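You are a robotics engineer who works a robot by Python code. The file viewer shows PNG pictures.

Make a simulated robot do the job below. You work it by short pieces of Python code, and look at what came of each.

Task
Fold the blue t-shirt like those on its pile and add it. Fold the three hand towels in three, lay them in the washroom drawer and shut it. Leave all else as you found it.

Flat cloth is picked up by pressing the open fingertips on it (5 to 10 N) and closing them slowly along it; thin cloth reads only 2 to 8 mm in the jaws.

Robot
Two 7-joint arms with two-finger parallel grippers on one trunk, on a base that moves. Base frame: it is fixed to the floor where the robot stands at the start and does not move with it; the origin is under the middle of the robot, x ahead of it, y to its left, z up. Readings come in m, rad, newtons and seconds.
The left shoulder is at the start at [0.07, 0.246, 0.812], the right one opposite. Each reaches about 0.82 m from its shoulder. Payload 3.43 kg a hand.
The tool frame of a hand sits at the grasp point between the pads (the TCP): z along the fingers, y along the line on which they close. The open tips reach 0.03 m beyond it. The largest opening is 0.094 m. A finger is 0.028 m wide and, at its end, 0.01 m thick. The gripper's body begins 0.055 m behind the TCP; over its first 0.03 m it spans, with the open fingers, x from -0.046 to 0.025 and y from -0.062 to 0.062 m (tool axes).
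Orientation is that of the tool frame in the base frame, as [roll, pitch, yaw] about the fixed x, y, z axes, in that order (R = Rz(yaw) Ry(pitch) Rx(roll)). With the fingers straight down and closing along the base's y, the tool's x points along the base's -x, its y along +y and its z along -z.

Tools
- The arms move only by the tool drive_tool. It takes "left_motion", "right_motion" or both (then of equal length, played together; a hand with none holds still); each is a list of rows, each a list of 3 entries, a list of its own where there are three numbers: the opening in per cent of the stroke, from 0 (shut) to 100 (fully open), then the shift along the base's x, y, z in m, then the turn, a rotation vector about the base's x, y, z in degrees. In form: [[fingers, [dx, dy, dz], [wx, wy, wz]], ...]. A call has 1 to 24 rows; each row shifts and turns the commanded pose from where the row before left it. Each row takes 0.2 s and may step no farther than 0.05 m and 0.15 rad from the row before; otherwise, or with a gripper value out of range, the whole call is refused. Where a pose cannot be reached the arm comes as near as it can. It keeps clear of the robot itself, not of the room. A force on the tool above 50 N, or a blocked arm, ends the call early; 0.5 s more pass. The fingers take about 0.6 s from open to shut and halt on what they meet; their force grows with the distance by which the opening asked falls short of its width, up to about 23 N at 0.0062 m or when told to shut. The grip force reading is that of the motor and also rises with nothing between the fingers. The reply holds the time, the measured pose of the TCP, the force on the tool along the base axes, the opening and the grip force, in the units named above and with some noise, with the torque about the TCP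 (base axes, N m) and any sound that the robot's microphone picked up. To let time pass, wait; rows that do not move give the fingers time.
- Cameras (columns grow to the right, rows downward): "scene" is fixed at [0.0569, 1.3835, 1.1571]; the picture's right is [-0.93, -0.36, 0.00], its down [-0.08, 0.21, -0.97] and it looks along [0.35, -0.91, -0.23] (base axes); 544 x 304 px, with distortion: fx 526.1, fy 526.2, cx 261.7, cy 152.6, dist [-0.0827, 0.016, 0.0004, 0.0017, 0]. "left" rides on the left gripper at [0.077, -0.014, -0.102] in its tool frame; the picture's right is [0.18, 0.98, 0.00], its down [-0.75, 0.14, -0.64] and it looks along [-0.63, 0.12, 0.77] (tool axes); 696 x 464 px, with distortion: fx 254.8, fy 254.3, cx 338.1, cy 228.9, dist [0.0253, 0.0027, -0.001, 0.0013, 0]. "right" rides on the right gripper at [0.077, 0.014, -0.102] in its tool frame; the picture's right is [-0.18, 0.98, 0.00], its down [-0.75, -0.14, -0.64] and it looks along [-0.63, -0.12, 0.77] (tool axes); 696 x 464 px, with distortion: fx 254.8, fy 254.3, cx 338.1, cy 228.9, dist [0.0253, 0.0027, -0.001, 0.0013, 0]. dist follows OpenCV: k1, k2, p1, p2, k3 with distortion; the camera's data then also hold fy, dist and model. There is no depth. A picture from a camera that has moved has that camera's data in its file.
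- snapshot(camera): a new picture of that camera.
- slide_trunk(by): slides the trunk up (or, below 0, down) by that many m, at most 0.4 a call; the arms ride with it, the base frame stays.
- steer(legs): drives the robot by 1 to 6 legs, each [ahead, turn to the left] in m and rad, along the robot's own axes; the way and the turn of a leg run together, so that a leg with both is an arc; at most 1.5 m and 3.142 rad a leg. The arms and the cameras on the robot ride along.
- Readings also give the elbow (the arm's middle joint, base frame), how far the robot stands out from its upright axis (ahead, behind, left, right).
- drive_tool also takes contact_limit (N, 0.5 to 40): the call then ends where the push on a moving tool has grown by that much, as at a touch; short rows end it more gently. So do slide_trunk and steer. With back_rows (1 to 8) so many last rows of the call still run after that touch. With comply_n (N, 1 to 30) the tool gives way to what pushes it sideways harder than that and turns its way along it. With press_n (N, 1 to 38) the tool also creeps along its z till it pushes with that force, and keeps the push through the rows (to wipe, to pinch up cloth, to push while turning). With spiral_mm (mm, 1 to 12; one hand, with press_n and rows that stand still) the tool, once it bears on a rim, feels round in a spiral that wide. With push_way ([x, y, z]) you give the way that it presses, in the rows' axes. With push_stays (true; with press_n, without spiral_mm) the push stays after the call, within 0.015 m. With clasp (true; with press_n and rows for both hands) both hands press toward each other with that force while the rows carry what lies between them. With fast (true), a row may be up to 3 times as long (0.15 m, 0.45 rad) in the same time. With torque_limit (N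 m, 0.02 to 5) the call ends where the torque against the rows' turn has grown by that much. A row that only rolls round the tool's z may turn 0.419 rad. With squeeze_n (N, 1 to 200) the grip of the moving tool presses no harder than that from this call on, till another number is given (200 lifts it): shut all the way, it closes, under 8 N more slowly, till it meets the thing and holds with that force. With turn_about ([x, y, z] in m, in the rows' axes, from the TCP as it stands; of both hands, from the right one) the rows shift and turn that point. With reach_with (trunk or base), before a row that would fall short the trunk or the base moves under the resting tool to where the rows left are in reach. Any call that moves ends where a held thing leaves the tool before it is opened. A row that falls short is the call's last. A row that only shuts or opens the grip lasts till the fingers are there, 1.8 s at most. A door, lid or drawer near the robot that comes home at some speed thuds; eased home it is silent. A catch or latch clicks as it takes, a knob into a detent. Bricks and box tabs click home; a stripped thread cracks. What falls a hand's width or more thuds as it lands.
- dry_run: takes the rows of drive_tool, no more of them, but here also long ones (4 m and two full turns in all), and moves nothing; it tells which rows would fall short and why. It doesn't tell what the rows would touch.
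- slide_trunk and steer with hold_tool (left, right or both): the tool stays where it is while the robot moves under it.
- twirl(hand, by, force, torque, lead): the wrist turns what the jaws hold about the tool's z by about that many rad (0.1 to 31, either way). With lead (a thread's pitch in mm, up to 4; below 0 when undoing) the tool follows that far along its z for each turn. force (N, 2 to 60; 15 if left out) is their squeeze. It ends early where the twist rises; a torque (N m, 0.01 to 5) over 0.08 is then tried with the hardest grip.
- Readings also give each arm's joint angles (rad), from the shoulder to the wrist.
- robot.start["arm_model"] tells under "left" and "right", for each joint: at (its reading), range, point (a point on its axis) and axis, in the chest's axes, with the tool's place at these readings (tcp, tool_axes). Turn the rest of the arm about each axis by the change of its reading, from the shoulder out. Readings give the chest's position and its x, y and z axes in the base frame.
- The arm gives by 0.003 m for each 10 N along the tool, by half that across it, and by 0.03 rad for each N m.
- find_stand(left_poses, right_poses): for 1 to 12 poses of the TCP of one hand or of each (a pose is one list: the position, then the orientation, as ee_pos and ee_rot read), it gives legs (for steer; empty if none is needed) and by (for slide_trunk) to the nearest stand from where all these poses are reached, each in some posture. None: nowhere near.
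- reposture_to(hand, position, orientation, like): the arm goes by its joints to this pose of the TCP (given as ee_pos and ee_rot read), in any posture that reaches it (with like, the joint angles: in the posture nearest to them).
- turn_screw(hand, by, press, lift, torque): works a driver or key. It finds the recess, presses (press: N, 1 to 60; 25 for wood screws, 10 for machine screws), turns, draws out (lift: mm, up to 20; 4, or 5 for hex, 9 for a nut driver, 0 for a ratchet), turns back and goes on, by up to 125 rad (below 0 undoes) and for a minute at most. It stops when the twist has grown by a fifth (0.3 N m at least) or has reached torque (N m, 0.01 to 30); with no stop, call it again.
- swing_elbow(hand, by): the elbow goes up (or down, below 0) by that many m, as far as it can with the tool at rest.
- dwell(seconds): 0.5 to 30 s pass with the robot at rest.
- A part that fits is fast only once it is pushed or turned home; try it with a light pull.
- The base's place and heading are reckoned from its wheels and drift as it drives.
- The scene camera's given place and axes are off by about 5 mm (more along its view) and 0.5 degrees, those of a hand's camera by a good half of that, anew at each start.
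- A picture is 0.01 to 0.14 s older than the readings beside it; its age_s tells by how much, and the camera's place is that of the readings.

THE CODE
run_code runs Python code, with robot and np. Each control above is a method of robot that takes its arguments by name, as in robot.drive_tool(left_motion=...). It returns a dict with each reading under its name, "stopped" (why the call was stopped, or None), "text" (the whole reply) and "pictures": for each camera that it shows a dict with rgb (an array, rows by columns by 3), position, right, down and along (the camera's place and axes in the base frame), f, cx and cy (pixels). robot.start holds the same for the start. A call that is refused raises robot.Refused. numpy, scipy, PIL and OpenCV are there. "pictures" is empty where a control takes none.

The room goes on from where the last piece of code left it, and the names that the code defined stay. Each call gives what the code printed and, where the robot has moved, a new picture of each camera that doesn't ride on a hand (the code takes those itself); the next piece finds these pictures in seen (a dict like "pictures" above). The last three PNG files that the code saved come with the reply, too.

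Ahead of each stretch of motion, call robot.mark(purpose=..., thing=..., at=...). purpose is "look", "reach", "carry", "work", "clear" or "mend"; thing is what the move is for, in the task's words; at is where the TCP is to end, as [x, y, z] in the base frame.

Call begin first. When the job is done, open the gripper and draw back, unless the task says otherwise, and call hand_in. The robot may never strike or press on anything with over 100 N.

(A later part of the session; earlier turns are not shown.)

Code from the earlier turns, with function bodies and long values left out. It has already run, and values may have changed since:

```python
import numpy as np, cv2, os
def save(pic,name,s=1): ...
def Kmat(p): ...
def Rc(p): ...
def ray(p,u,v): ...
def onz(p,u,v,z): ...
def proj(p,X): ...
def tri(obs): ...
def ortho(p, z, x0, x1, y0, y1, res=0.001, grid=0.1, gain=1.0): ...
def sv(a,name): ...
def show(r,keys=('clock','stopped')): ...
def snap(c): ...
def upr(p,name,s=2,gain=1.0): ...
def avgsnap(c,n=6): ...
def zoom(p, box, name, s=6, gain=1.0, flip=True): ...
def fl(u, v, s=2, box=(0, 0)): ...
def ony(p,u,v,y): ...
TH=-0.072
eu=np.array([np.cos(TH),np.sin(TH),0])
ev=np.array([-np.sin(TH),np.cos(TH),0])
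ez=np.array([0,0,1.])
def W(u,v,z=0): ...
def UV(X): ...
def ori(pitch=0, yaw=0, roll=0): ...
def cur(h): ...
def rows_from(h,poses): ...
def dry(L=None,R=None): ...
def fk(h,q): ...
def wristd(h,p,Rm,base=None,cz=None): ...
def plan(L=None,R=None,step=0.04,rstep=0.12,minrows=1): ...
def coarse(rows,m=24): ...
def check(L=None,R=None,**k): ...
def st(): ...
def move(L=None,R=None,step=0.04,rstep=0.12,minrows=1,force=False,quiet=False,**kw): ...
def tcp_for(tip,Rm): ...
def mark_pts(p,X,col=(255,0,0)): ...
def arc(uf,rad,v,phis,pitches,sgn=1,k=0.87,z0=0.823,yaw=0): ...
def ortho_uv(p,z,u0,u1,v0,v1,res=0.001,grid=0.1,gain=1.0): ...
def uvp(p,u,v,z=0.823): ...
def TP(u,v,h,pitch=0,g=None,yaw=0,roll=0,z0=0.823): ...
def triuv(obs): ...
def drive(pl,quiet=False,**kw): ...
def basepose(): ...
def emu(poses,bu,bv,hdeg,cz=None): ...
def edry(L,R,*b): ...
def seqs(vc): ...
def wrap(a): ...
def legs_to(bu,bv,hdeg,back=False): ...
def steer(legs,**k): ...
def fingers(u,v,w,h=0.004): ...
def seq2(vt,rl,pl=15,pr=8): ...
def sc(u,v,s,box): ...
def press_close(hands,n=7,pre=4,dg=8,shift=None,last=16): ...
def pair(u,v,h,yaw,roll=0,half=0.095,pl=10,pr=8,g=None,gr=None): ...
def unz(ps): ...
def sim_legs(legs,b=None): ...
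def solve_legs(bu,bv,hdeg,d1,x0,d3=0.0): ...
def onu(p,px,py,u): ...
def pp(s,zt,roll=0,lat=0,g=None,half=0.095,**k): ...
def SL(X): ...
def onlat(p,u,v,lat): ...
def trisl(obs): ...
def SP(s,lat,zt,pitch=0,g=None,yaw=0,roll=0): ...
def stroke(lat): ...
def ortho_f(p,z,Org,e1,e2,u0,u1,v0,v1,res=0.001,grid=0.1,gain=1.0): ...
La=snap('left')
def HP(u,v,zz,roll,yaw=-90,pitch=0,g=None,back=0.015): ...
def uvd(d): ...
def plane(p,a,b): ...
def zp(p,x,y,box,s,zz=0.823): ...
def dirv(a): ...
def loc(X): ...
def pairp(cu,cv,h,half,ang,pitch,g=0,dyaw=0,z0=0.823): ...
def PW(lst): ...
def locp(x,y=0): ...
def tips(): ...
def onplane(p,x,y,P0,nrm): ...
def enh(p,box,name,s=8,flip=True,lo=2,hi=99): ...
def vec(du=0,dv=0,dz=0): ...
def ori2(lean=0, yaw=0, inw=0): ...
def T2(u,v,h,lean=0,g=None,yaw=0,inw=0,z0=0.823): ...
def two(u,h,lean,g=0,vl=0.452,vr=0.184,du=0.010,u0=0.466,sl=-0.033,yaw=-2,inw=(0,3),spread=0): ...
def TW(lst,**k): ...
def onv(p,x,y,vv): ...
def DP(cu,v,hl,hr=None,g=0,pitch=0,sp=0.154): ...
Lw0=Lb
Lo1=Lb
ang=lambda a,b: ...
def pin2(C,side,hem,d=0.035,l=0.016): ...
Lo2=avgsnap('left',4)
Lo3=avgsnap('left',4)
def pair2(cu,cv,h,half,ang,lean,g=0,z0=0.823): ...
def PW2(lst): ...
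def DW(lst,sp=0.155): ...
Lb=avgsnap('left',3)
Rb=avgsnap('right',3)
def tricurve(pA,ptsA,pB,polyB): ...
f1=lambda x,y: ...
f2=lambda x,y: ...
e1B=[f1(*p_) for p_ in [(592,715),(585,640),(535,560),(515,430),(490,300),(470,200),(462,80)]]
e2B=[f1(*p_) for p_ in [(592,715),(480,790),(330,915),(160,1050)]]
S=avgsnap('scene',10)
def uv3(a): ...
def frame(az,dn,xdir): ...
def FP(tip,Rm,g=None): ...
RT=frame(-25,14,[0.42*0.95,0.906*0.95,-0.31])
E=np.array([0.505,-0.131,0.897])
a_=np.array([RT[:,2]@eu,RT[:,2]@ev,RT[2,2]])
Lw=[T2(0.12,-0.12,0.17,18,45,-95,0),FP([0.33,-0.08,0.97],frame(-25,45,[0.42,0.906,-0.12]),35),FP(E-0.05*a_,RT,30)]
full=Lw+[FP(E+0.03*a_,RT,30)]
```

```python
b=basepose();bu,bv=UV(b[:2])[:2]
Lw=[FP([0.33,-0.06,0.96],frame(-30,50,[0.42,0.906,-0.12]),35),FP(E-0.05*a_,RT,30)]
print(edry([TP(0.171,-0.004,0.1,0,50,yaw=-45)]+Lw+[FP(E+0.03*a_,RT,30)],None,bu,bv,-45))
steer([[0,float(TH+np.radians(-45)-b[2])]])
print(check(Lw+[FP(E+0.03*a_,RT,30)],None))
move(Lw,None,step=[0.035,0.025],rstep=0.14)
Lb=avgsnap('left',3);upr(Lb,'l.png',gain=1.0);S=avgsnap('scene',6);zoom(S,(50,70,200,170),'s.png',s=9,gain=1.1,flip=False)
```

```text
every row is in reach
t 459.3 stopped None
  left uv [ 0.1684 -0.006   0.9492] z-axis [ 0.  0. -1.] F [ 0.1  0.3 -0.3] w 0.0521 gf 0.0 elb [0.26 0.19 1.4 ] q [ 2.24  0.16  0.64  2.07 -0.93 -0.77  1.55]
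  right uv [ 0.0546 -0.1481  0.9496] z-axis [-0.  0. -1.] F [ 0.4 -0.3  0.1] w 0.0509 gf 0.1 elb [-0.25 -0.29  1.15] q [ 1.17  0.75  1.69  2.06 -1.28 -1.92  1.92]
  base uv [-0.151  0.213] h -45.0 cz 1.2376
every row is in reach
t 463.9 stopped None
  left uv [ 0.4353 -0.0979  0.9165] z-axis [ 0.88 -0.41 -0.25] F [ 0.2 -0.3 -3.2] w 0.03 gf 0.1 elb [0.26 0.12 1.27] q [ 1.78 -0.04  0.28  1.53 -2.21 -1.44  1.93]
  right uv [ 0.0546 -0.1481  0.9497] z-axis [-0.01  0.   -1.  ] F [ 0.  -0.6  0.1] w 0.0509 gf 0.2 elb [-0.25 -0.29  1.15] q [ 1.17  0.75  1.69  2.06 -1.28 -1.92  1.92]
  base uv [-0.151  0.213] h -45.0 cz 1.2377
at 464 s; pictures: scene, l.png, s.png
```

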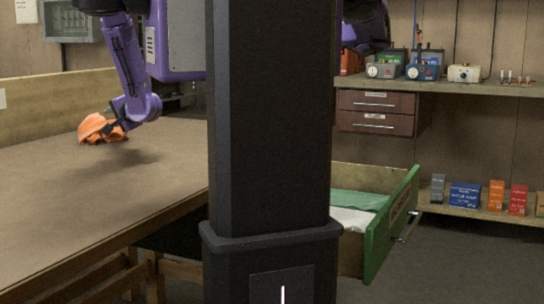

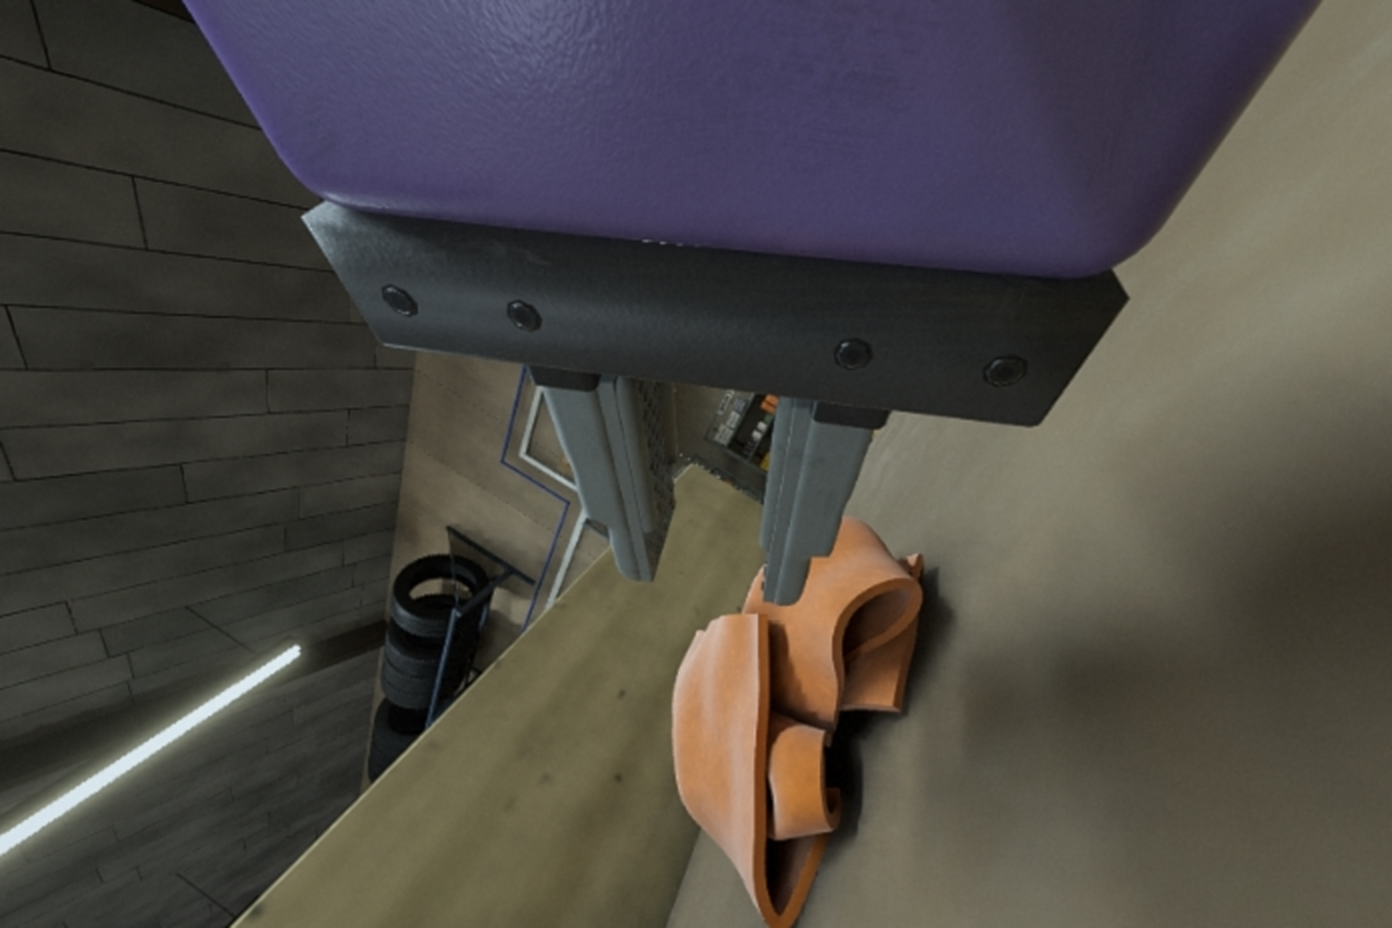

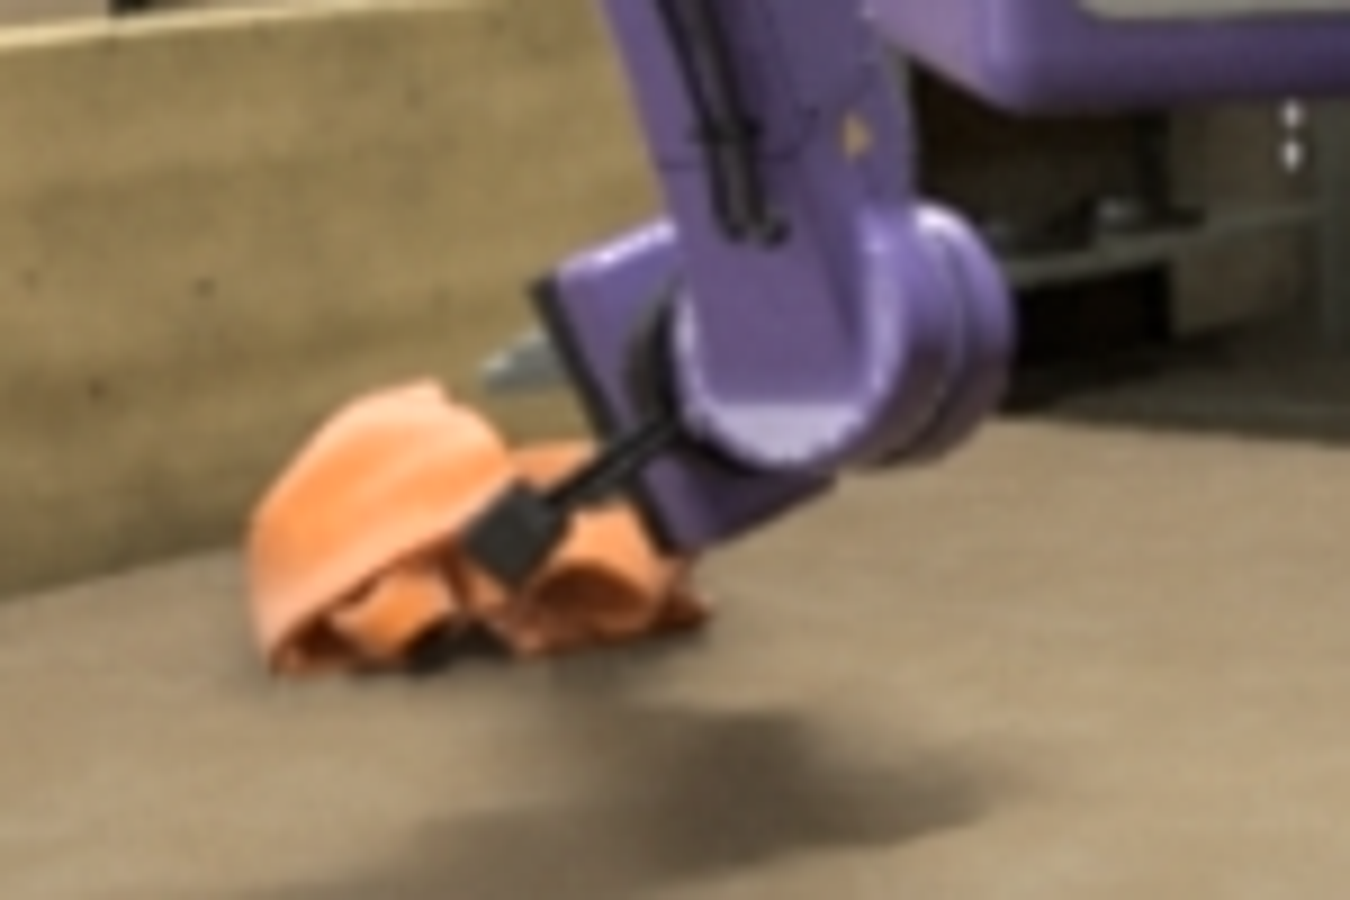

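```python
import inspect
print(triuv([(Lb,*fl(762,613)),(Lo2,*fl(345,690)),(Lo3,*fl(117,648)),(Lo1,*fl(445,515))]))
print(triuv([(Lb,*fl(762,613)),(Lo2,*fl(345,690))]))
print(triuv([(Lb,*fl(762,613)),(Lo3,*fl(117,648))]))
upr(Lb,'a.png')
```

```text
(array([ 0.5052, -0.1476,  0.8831]), [0.0018, 0.0023, 0.0009, 0.0028])
(array([ 0.5071, -0.1513,  0.8813]), [0.0004, 0.0004])
(array([ 0.5049, -0.1489,  0.8818]), [0.0004, 0.0004])
at 464 s; pictures: a.png
```

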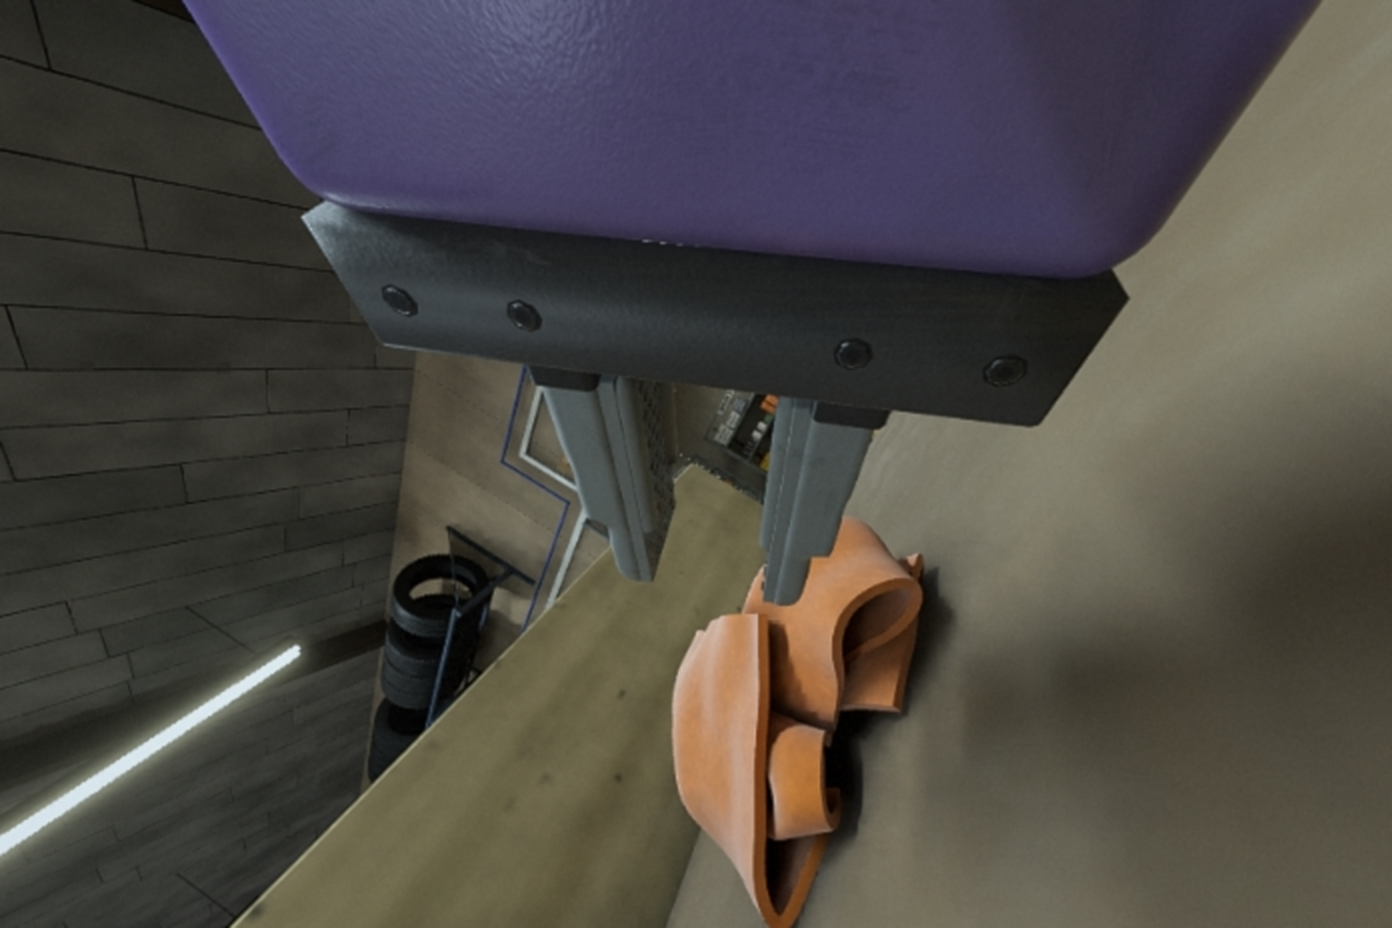

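```python
def Ruv(Rm): return np.round([[Rm[:,i]@eu,Rm[:,i]@ev,Rm[2,i]] for i in range(3)],3)
print(Ruv(RT),E,a_)
print(UV(Lb['position']))
for n in ['Lo1','Lo2','Lo3']: print(n,UV(globals()[n]['position']).round(3))
zoom(Lb,(310,240,490,464),'a.png',s=5,gain=1.1)
upr(Lo2,'b.png');upr(Lo3,'c.png')
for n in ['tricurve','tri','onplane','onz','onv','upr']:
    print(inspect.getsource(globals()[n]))
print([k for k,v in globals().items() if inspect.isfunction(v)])
```

```text
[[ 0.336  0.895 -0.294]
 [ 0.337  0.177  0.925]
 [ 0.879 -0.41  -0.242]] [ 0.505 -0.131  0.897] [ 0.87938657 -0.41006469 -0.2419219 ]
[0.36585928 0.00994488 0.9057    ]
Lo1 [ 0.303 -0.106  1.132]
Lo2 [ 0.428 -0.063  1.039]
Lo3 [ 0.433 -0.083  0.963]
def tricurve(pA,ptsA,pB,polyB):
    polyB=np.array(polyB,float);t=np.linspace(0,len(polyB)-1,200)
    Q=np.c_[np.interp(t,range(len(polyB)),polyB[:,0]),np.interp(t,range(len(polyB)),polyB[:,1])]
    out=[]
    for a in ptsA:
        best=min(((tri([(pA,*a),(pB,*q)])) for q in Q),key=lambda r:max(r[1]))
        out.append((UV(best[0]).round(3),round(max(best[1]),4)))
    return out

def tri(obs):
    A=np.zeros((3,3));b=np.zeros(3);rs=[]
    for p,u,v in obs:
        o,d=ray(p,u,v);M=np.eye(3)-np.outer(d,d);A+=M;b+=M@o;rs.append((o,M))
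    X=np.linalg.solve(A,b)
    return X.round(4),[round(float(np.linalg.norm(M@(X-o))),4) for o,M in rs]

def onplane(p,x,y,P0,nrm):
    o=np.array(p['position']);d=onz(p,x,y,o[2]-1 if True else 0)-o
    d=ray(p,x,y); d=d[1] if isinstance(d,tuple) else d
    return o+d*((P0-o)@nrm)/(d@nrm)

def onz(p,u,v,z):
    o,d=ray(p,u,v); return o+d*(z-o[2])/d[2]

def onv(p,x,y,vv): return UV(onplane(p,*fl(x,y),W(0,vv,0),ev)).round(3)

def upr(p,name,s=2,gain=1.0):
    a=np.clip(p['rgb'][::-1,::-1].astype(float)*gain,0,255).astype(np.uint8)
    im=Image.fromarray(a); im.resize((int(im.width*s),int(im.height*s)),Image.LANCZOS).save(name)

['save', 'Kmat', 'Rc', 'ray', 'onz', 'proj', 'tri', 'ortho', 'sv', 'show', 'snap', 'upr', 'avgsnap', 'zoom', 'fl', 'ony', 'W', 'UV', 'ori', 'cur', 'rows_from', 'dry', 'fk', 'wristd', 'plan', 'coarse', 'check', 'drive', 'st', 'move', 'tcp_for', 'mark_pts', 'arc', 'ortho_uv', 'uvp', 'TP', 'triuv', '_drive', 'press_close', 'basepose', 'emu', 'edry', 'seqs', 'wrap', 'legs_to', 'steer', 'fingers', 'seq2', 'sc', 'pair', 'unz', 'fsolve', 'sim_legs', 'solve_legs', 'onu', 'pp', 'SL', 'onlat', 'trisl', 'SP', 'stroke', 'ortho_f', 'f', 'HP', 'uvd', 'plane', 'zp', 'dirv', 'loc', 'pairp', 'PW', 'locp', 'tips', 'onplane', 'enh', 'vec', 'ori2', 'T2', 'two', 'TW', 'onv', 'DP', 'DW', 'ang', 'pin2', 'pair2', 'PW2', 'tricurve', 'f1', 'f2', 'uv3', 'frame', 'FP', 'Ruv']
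at 464 s; pictures: a.png, b.png, c.png
```

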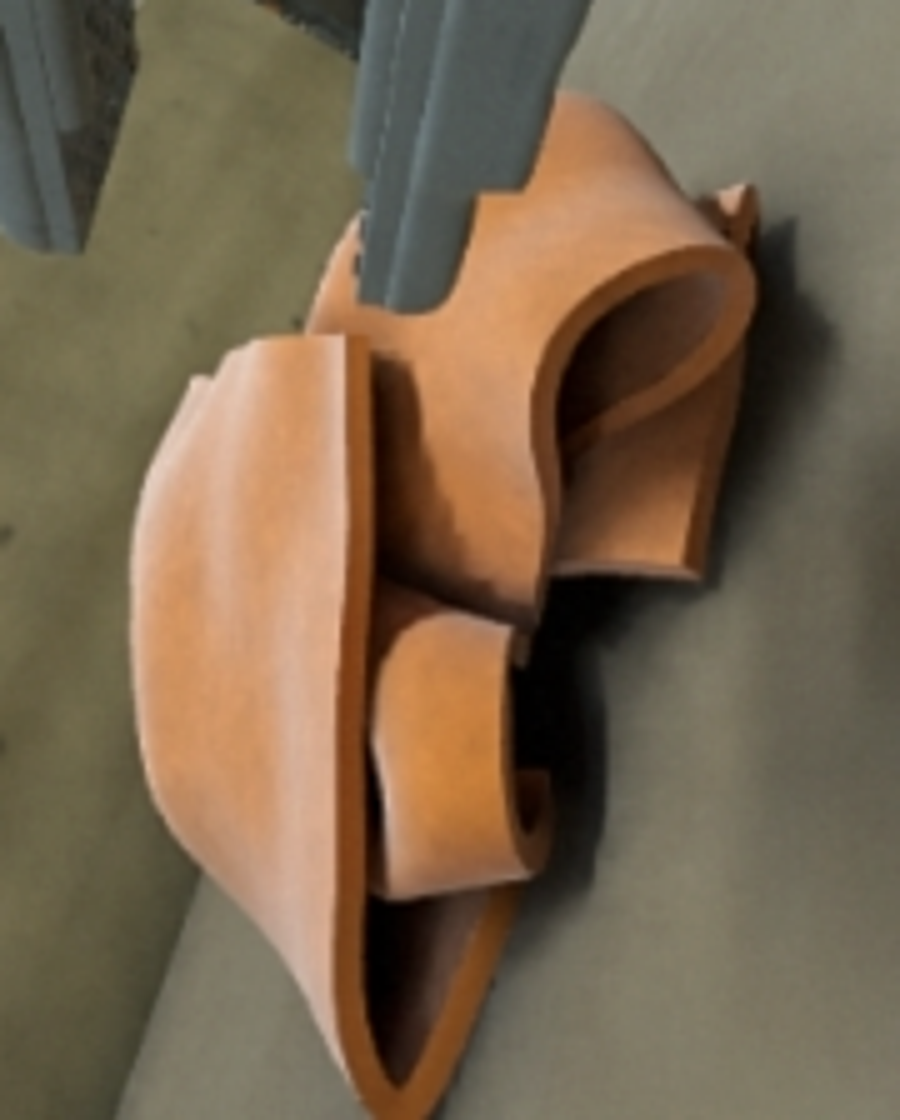

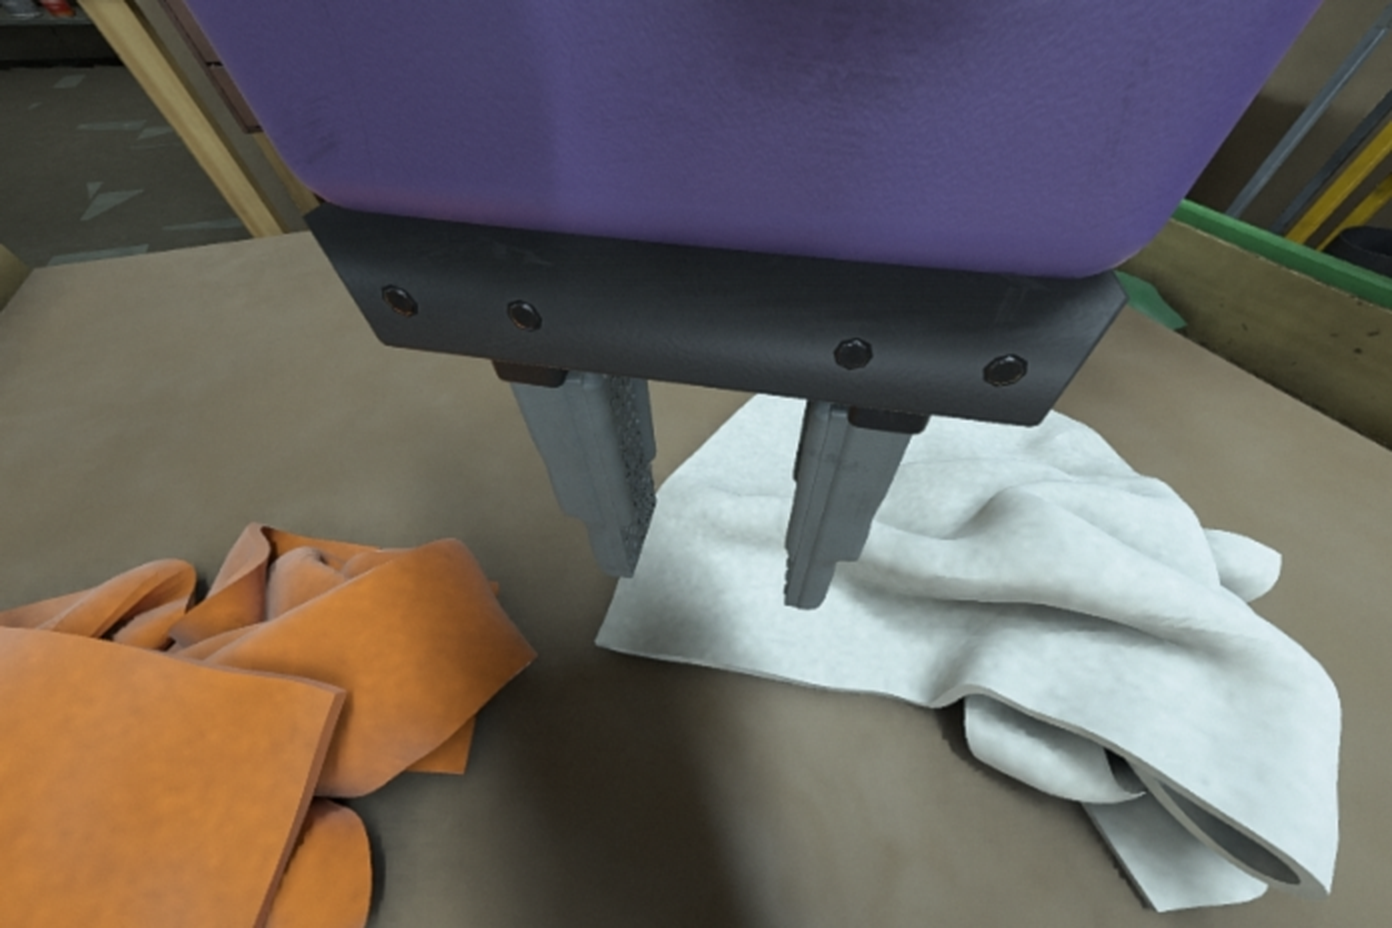

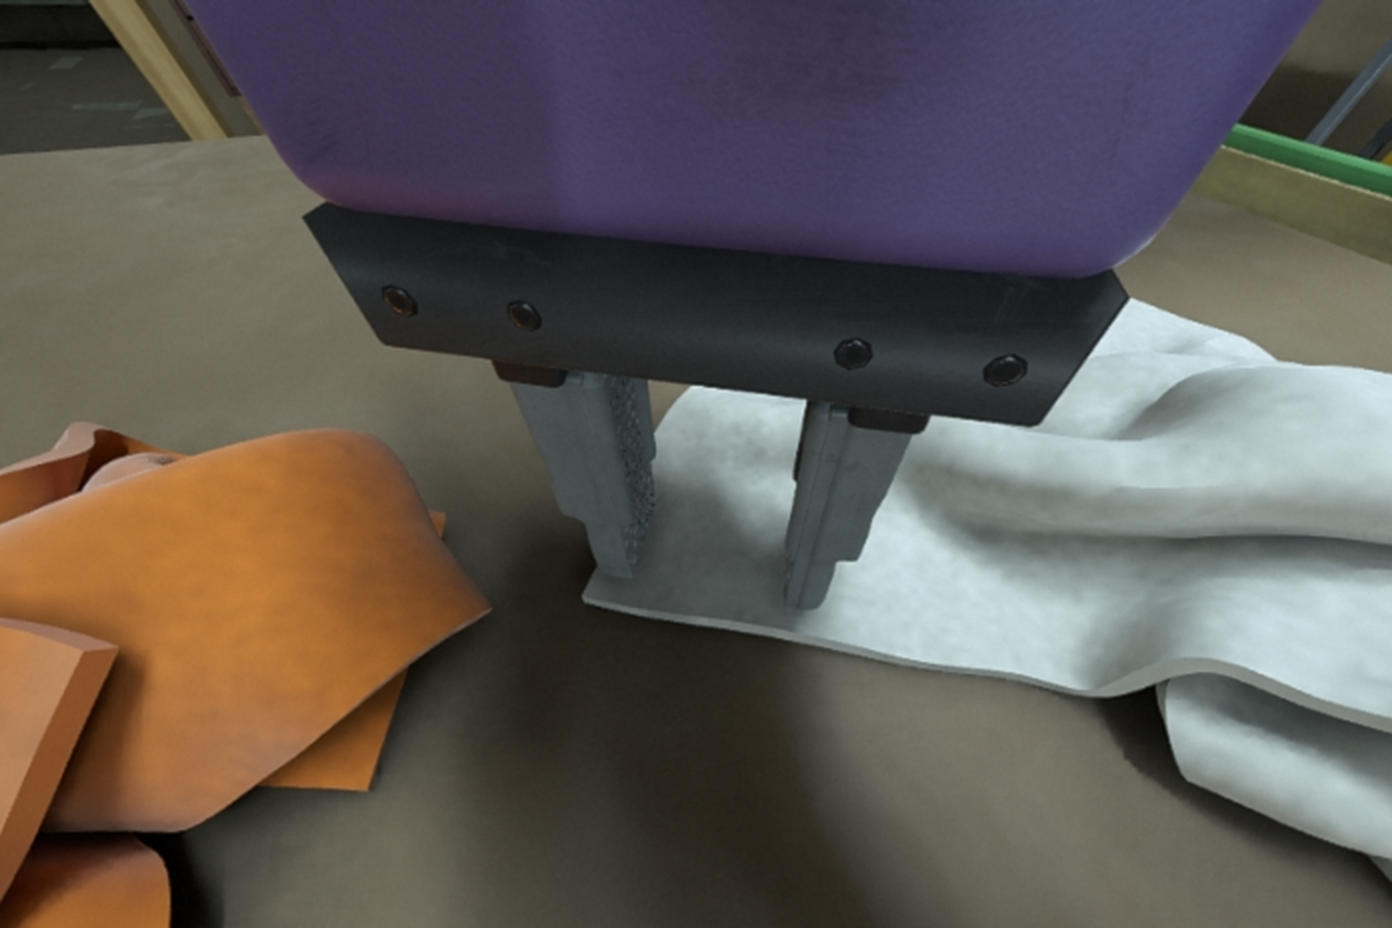

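```python
print('low',triuv([(Lb,*fl(767,615)),(Lo2,*fl(347,690)),(Lo3,*fl(119,650))]))
print('up',triuv([(Lb,*fl(758,613.6)),(Lo2,*fl(335,690)),(Lo3,*fl(82,651))]))
def z5(x,y): return fl((x/5+310)*2,(y/5+240)*2)
e2up=[z5(*a) for a in [(345,334),(345,450),(343,600),(338,750),(335,900),(335,1000)]]
print(tricurve(Lo2,[fl(*a) for a in [(335,690),(318,745),(298,800),(275,865),(254,925)]],Lb,e2up))
print(tricurve(Lo3,[fl(*a) for a in [(82,651),(40,735),(2,835)]],Lb,e2up))
e1=[z5(*a) for a in [(345,334),(300,336),(255,339),(225,355),(212,378),(195,378)]]
print(tricurve(Lo2,[fl(*a) for a in [(335,690),(290,678),(240,671),(190,662),(130,645),(50,631)]],Lb,e1))
upr(Lo1,'a.png')
```

```text
low (array([ 0.5074, -0.1516,  0.879 ]), [0.0009, 0.0006, 0.001])
up (array([ 0.509 , -0.1511,  0.8824]), [0.001, 0.0006, 0.0012])
[(array([ 0.51 , -0.152,  0.882]), 0.0001), (array([ 0.517, -0.141,  0.875]), 0.0), (array([ 0.525, -0.132,  0.868]), 0.0), (array([ 0.532, -0.12 ,  0.861]), 0.0001), (array([ 0.539, -0.111,  0.856]), 0.0001)]
[(array([ 0.51 , -0.151,  0.881]), 0.0001), (array([ 0.517, -0.142,  0.876]), 0.0001), (array([ 0.522, -0.132,  0.87 ]), 0.0)]
[(array([ 0.509, -0.151,  0.884]), 0.0), (array([ 0.519, -0.158,  0.886]), 0.0), (array([ 0.529, -0.163,  0.891]), 0.0), (array([ 0.539, -0.17 ,  0.894]), 0.0), (array([ 0.554, -0.182,  0.894]), 0.0), (array([ 0.574, -0.196,  0.894]), 0.0)]
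at 464 s; pictures: a.png
```

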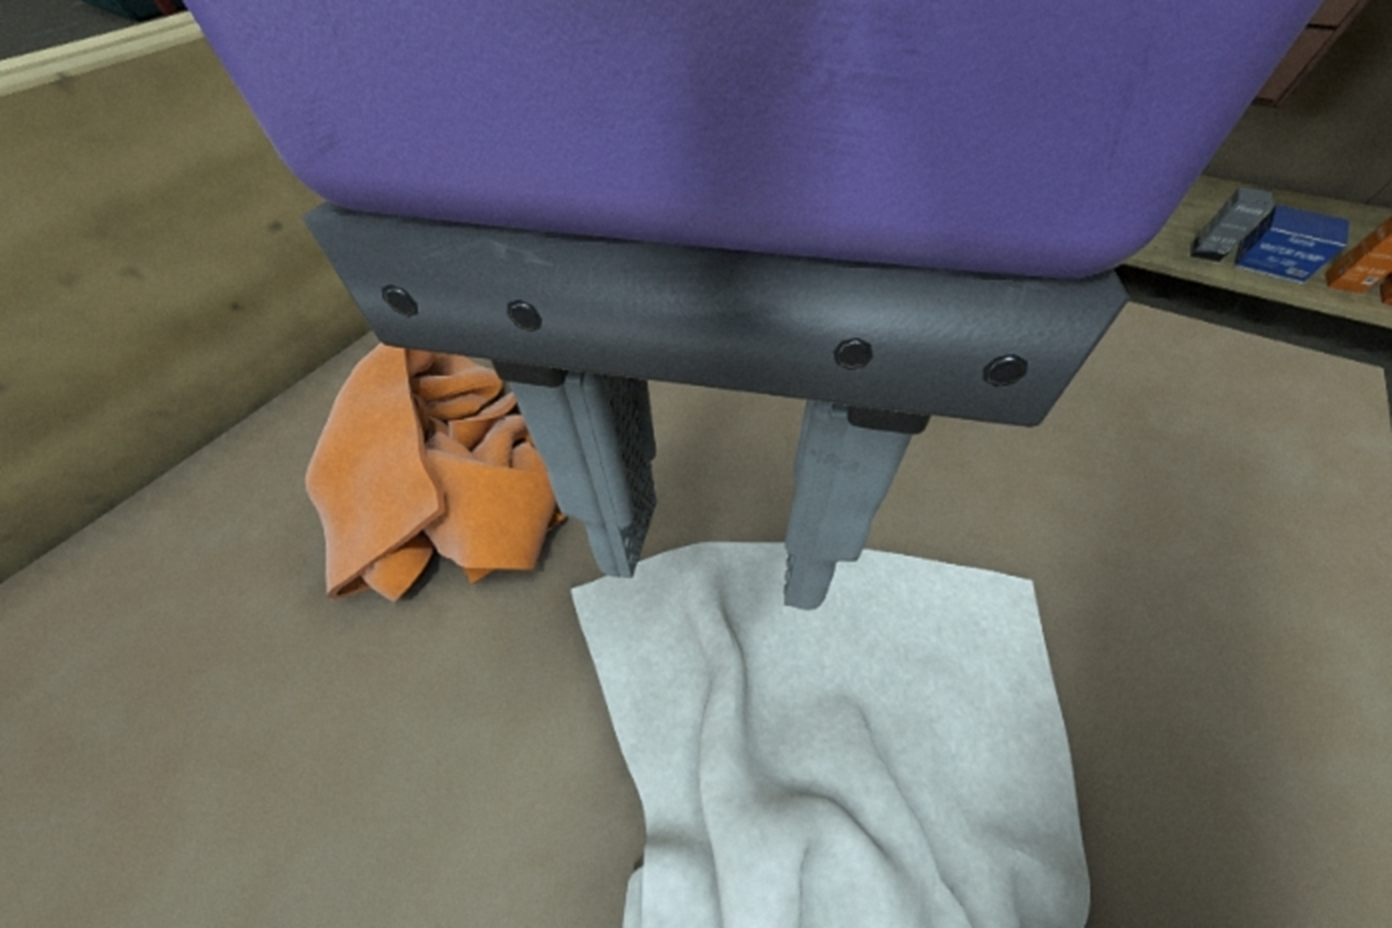

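```python
Tt=np.array([0.508,-0.151,0.881]);e1=np.array([0.8,-0.52,0.29]);e2=np.array([0.53,0.72,-0.46])
G=Tt+0.026*e1+0.016*e2;print(G)
ah=np.array([a_[0],a_[1],0]);ah/=np.linalg.norm(ah)
P1=G-0.042*ah+np.array([0,0,-0.003]);print(P1)
robot.mark(purpose='reach',thing='orange hand towel',at=[float(x) for x in FP(G,RT)[0]])
r=move([FP(P1,RT,34)],None,step=0.02,contact_limit=6)
Lc=snap('left');upr(Lc,'a.png');zoom(Lc,(290,220,470,440),'b.png',s=5,gain=1.1)
```

```text
[ 0.53728 -0.153    0.88118]
[ 0.49921507 -0.13525003  0.87818   ]
t 466.9 stopped None
  left uv [ 0.472  -0.123   0.8852] z-axis [ 0.88 -0.41 -0.24] F [ 0.4 -0.1 -3. ] w 0.0331 gf 0.1 elb [0.26 0.11 1.22] q [ 1.62 -0.07  0.23  1.23 -2.26 -1.28  1.83]
  right uv [ 0.0546 -0.1481  0.9497] z-axis [-0.01  0.   -1.  ] F [-0.1 -0.3  0. ] w 0.0509 gf 0.1 elb [-0.25 -0.29  1.15] q [ 1.17  0.75  1.69  2.06 -1.28 -1.92  1.92]
  base uv [-0.151  0.213] h -45.0 cz 1.2377
at 467 s; pictures: scene, a.png, b.png
```

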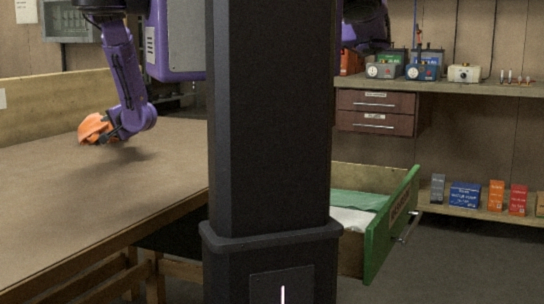

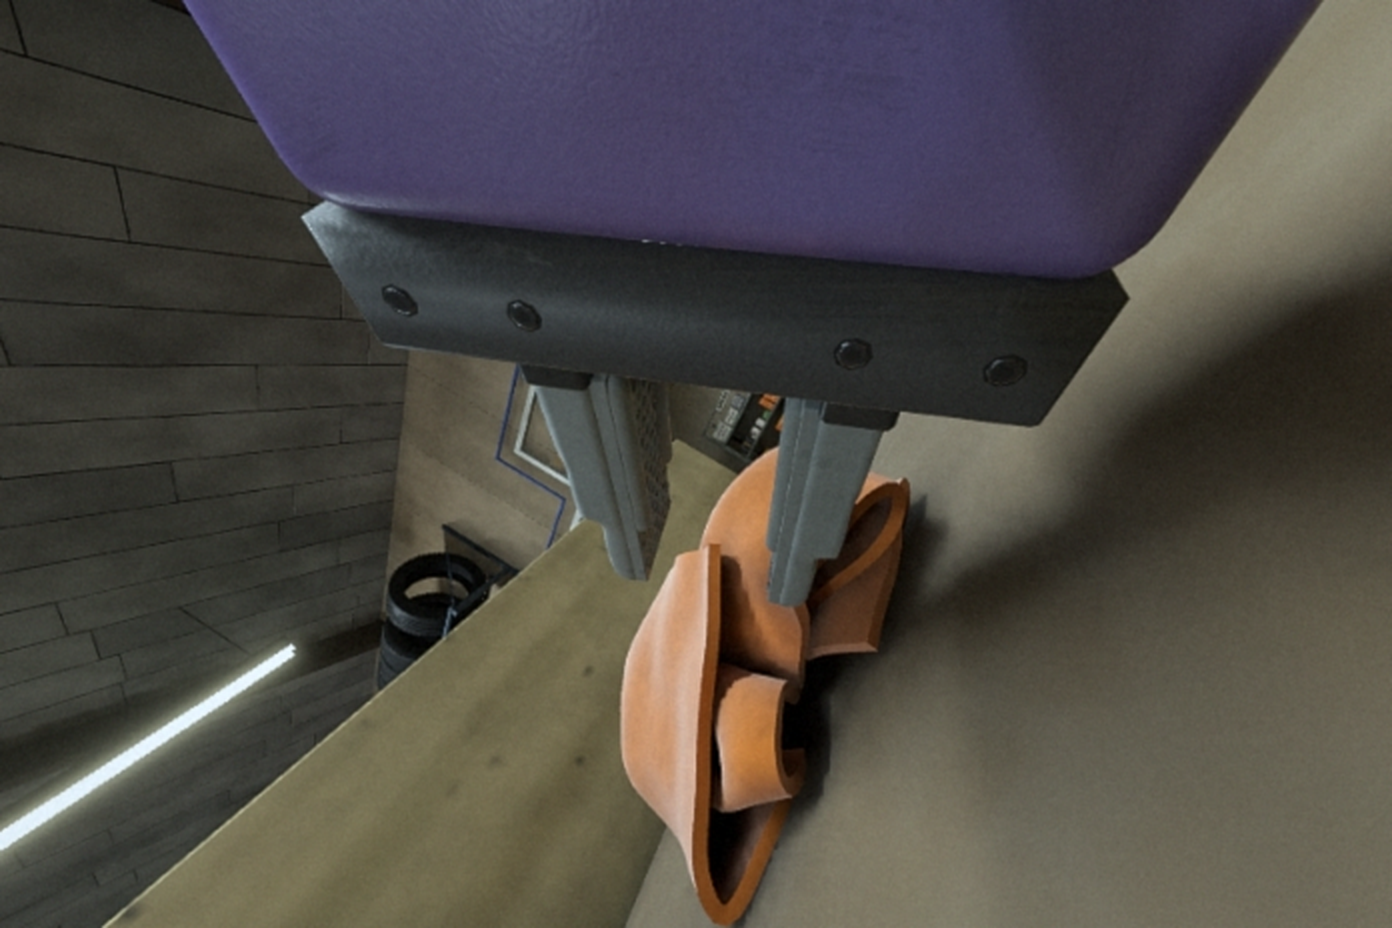

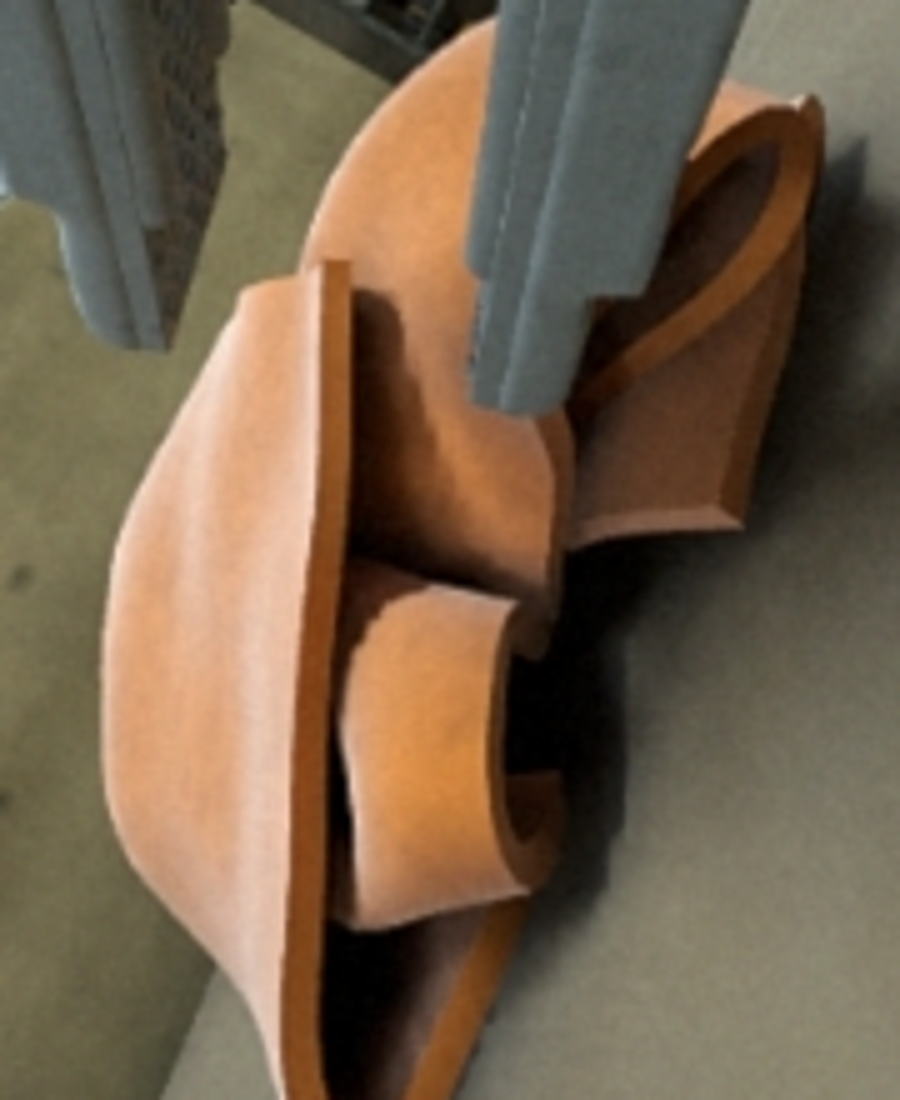

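```python
print(triuv([(Lc,*fl(714,545)),(Lo2,*fl(341,690)),(Lo3,*fl(100,650))]))
G2=G+np.array([0,0,0.002])
r=move([FP(G2,RT,34)],None,step=0.02,contact_limit=6)
Ld=snap('left');upr(Ld,'a.png')
```

```text
(array([ 0.509 , -0.152 ,  0.8798]), [0.0007, 0.0004, 0.0009])
t 469.4 stopped None
  left uv [ 0.5101 -0.1403  0.8906] z-axis [ 0.88 -0.41 -0.24] F [ 0.4  0.1 -3.4] w 0.0331 gf 0.1 elb [0.26 0.12 1.21] q [ 1.57 -0.06  0.2   1.05 -2.29 -1.12  1.73]
  right uv [ 0.0545 -0.1481  0.9497] z-axis [-0.01  0.   -1.  ] F [ 0.2 -0.5  0.2] w 0.0509 gf 0.0 elb [-0.25 -0.29  1.15] q [ 1.17  0.75  1.69  2.06 -1.28 -1.92  1.92]
  base uv [-0.151  0.213] h -45.0 cz 1.2377
at 469 s; pictures: scene, a.png
```

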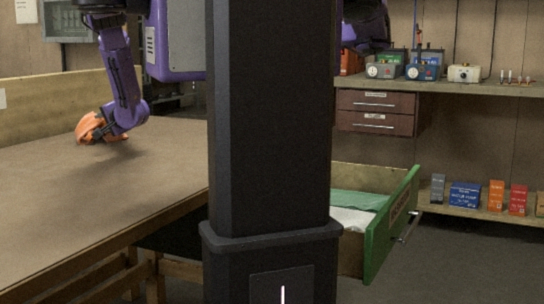

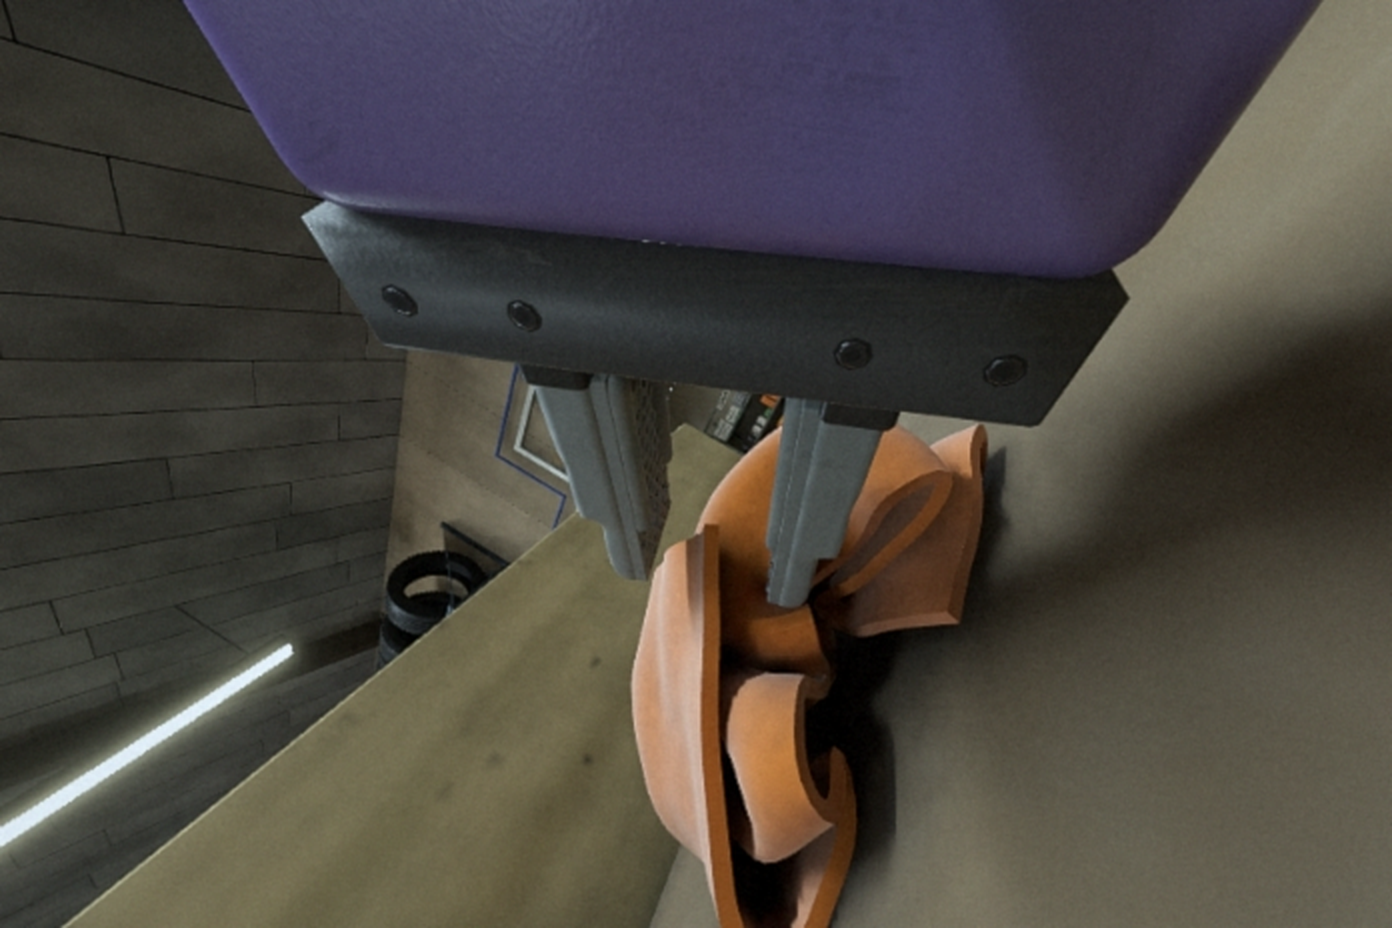

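```python
def p2(p,uvz):
    x=proj(p,W(*uvz));x=np.array(x).ravel()
    return np.round([(695-x[0]+0.5)*2-0.5,(463-x[1]+0.5)*2-0.5])
for d in (0,0.01,0.02,0.03): print(d,p2(Ld,Tt+d*ah))
p,Rm=cur('left')
o,d=ray(Ld,*fl(712,524))
ol=Rm.T@(o-p);dl=Rm.T@d
for zt in (0.0,0.01,0.02,0.03,0.04):
    print(zt,(ol+dl*(zt-ol[2])/dl[2]).round(4))
print('thick px now',718-705,'before',720-708)
enh(Ld,(290,220,470,440),'a.png',s=5)
S=avgsnap('scene');zoom(S,(55,90,165,160),'b.png',s=10,flip=False)
```

```text
0 [761. 489.]
0.01 [751. 507.]
0.02 [741. 523.]
0.03 [733. 537.]
0.0 [ 0.0089 -0.0014  0.    ]
0.01 [ 0.0023 -0.0002  0.01  ]
0.02 [-0.0042  0.0011  0.02  ]
0.03 [-0.0108  0.0024  0.03  ]
0.04 [-0.0174  0.0037  0.04  ]
thick px now 13 before 12
at 469 s; pictures: a.png, b.png
```

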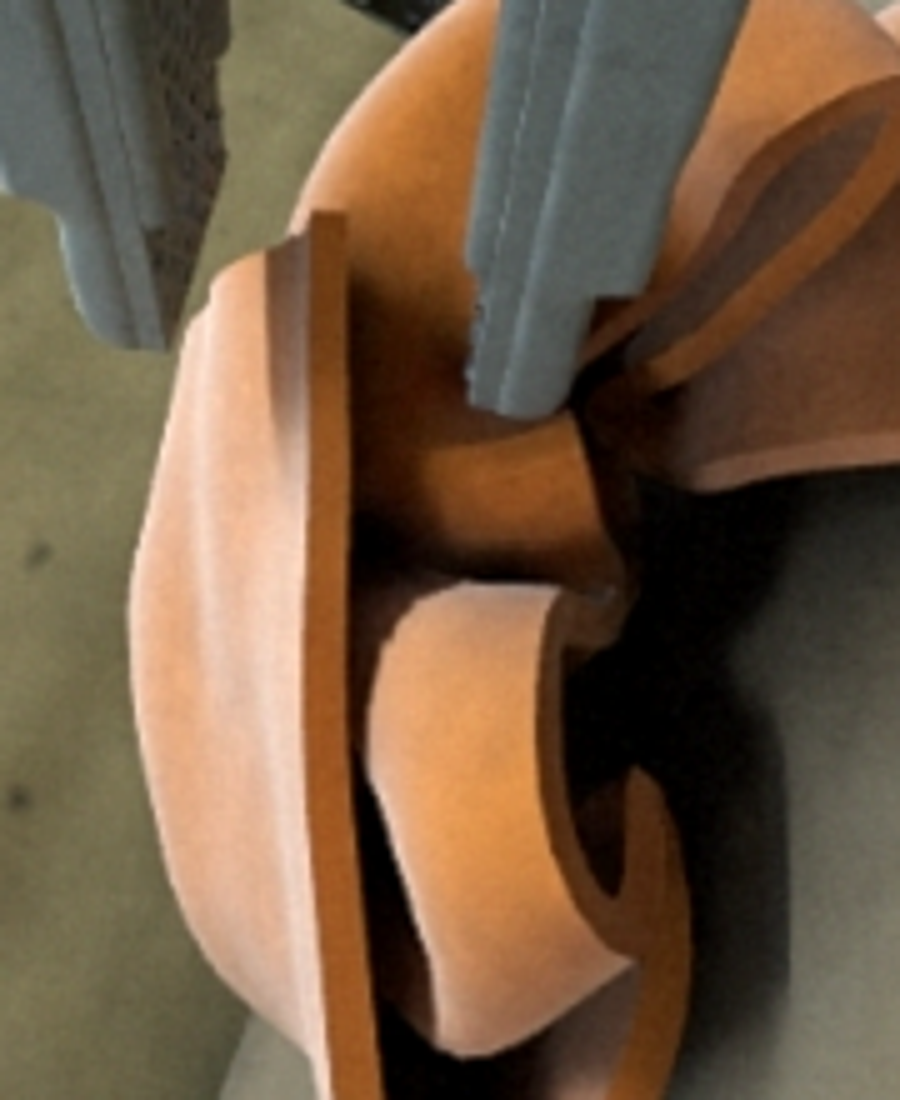

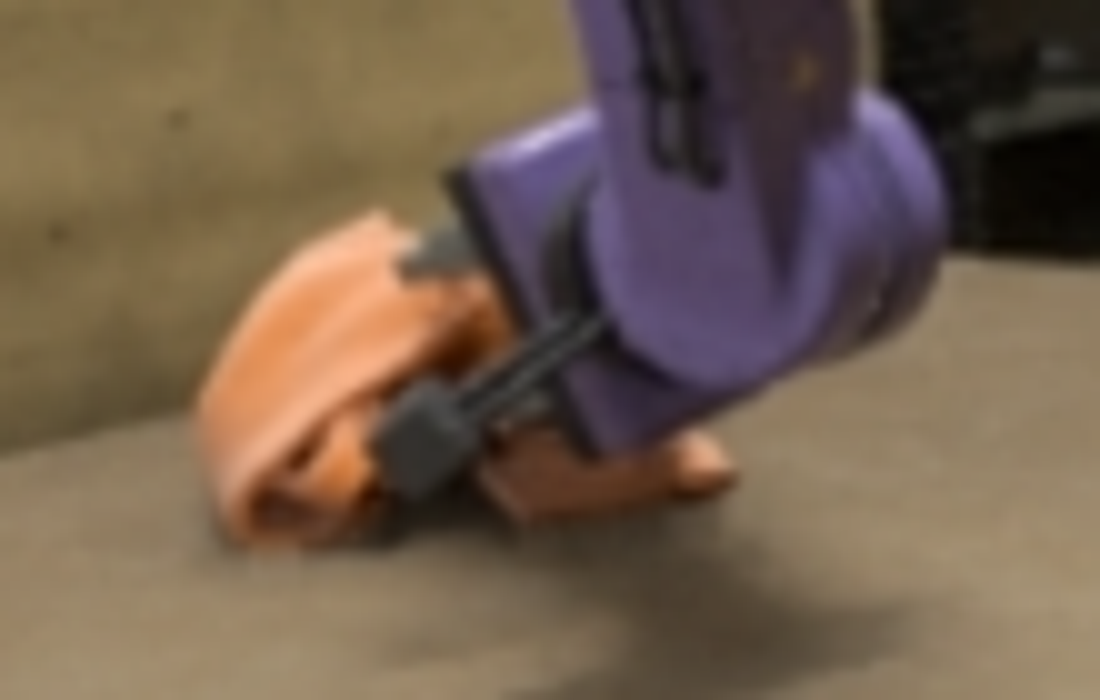

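```python
p,Rm=cur('left');Rm=RT
pa=p+RT@np.array([0.004,0.006,0.002]);pb=p+RT@np.array([0.006,0.009,0.016])
robot.mark(purpose='reach',thing='orange hand towel',at=[float(x) for x in pb])
r=move([(pa,RT,24),(pb,RT,24)],None,step=0.007,contact_limit=6)
Le=snap('left');enh(Le,(290,220,470,440),'a.png',s=5)
S=avgsnap('scene');zoom(S,(55,90,165,160),'b.png',s=10,flip=False)
```

```text
t 470.8 stopped None
  left uv [ 0.5301 -0.1394  0.8929] z-axis [ 0.88 -0.41 -0.24] F [ 0.2  0.1 -3.1] w 0.022 gf 0.0 elb [0.26 0.12 1.2 ] q [ 1.55 -0.05  0.18  0.98 -2.31 -1.05  1.72]
  right uv [ 0.0546 -0.1481  0.9497] z-axis [-0.01  0.   -1.  ] F [ 0.1 -0.4  0.1] w 0.0509 gf 0.0 elb [-0.25 -0.29  1.15] q [ 1.17  0.75  1.69  2.06 -1.28 -1.92  1.92]
  base uv [-0.151  0.213] h -45.0 cz 1.2377
at 471 s; pictures: scene, a.png, b.png
```

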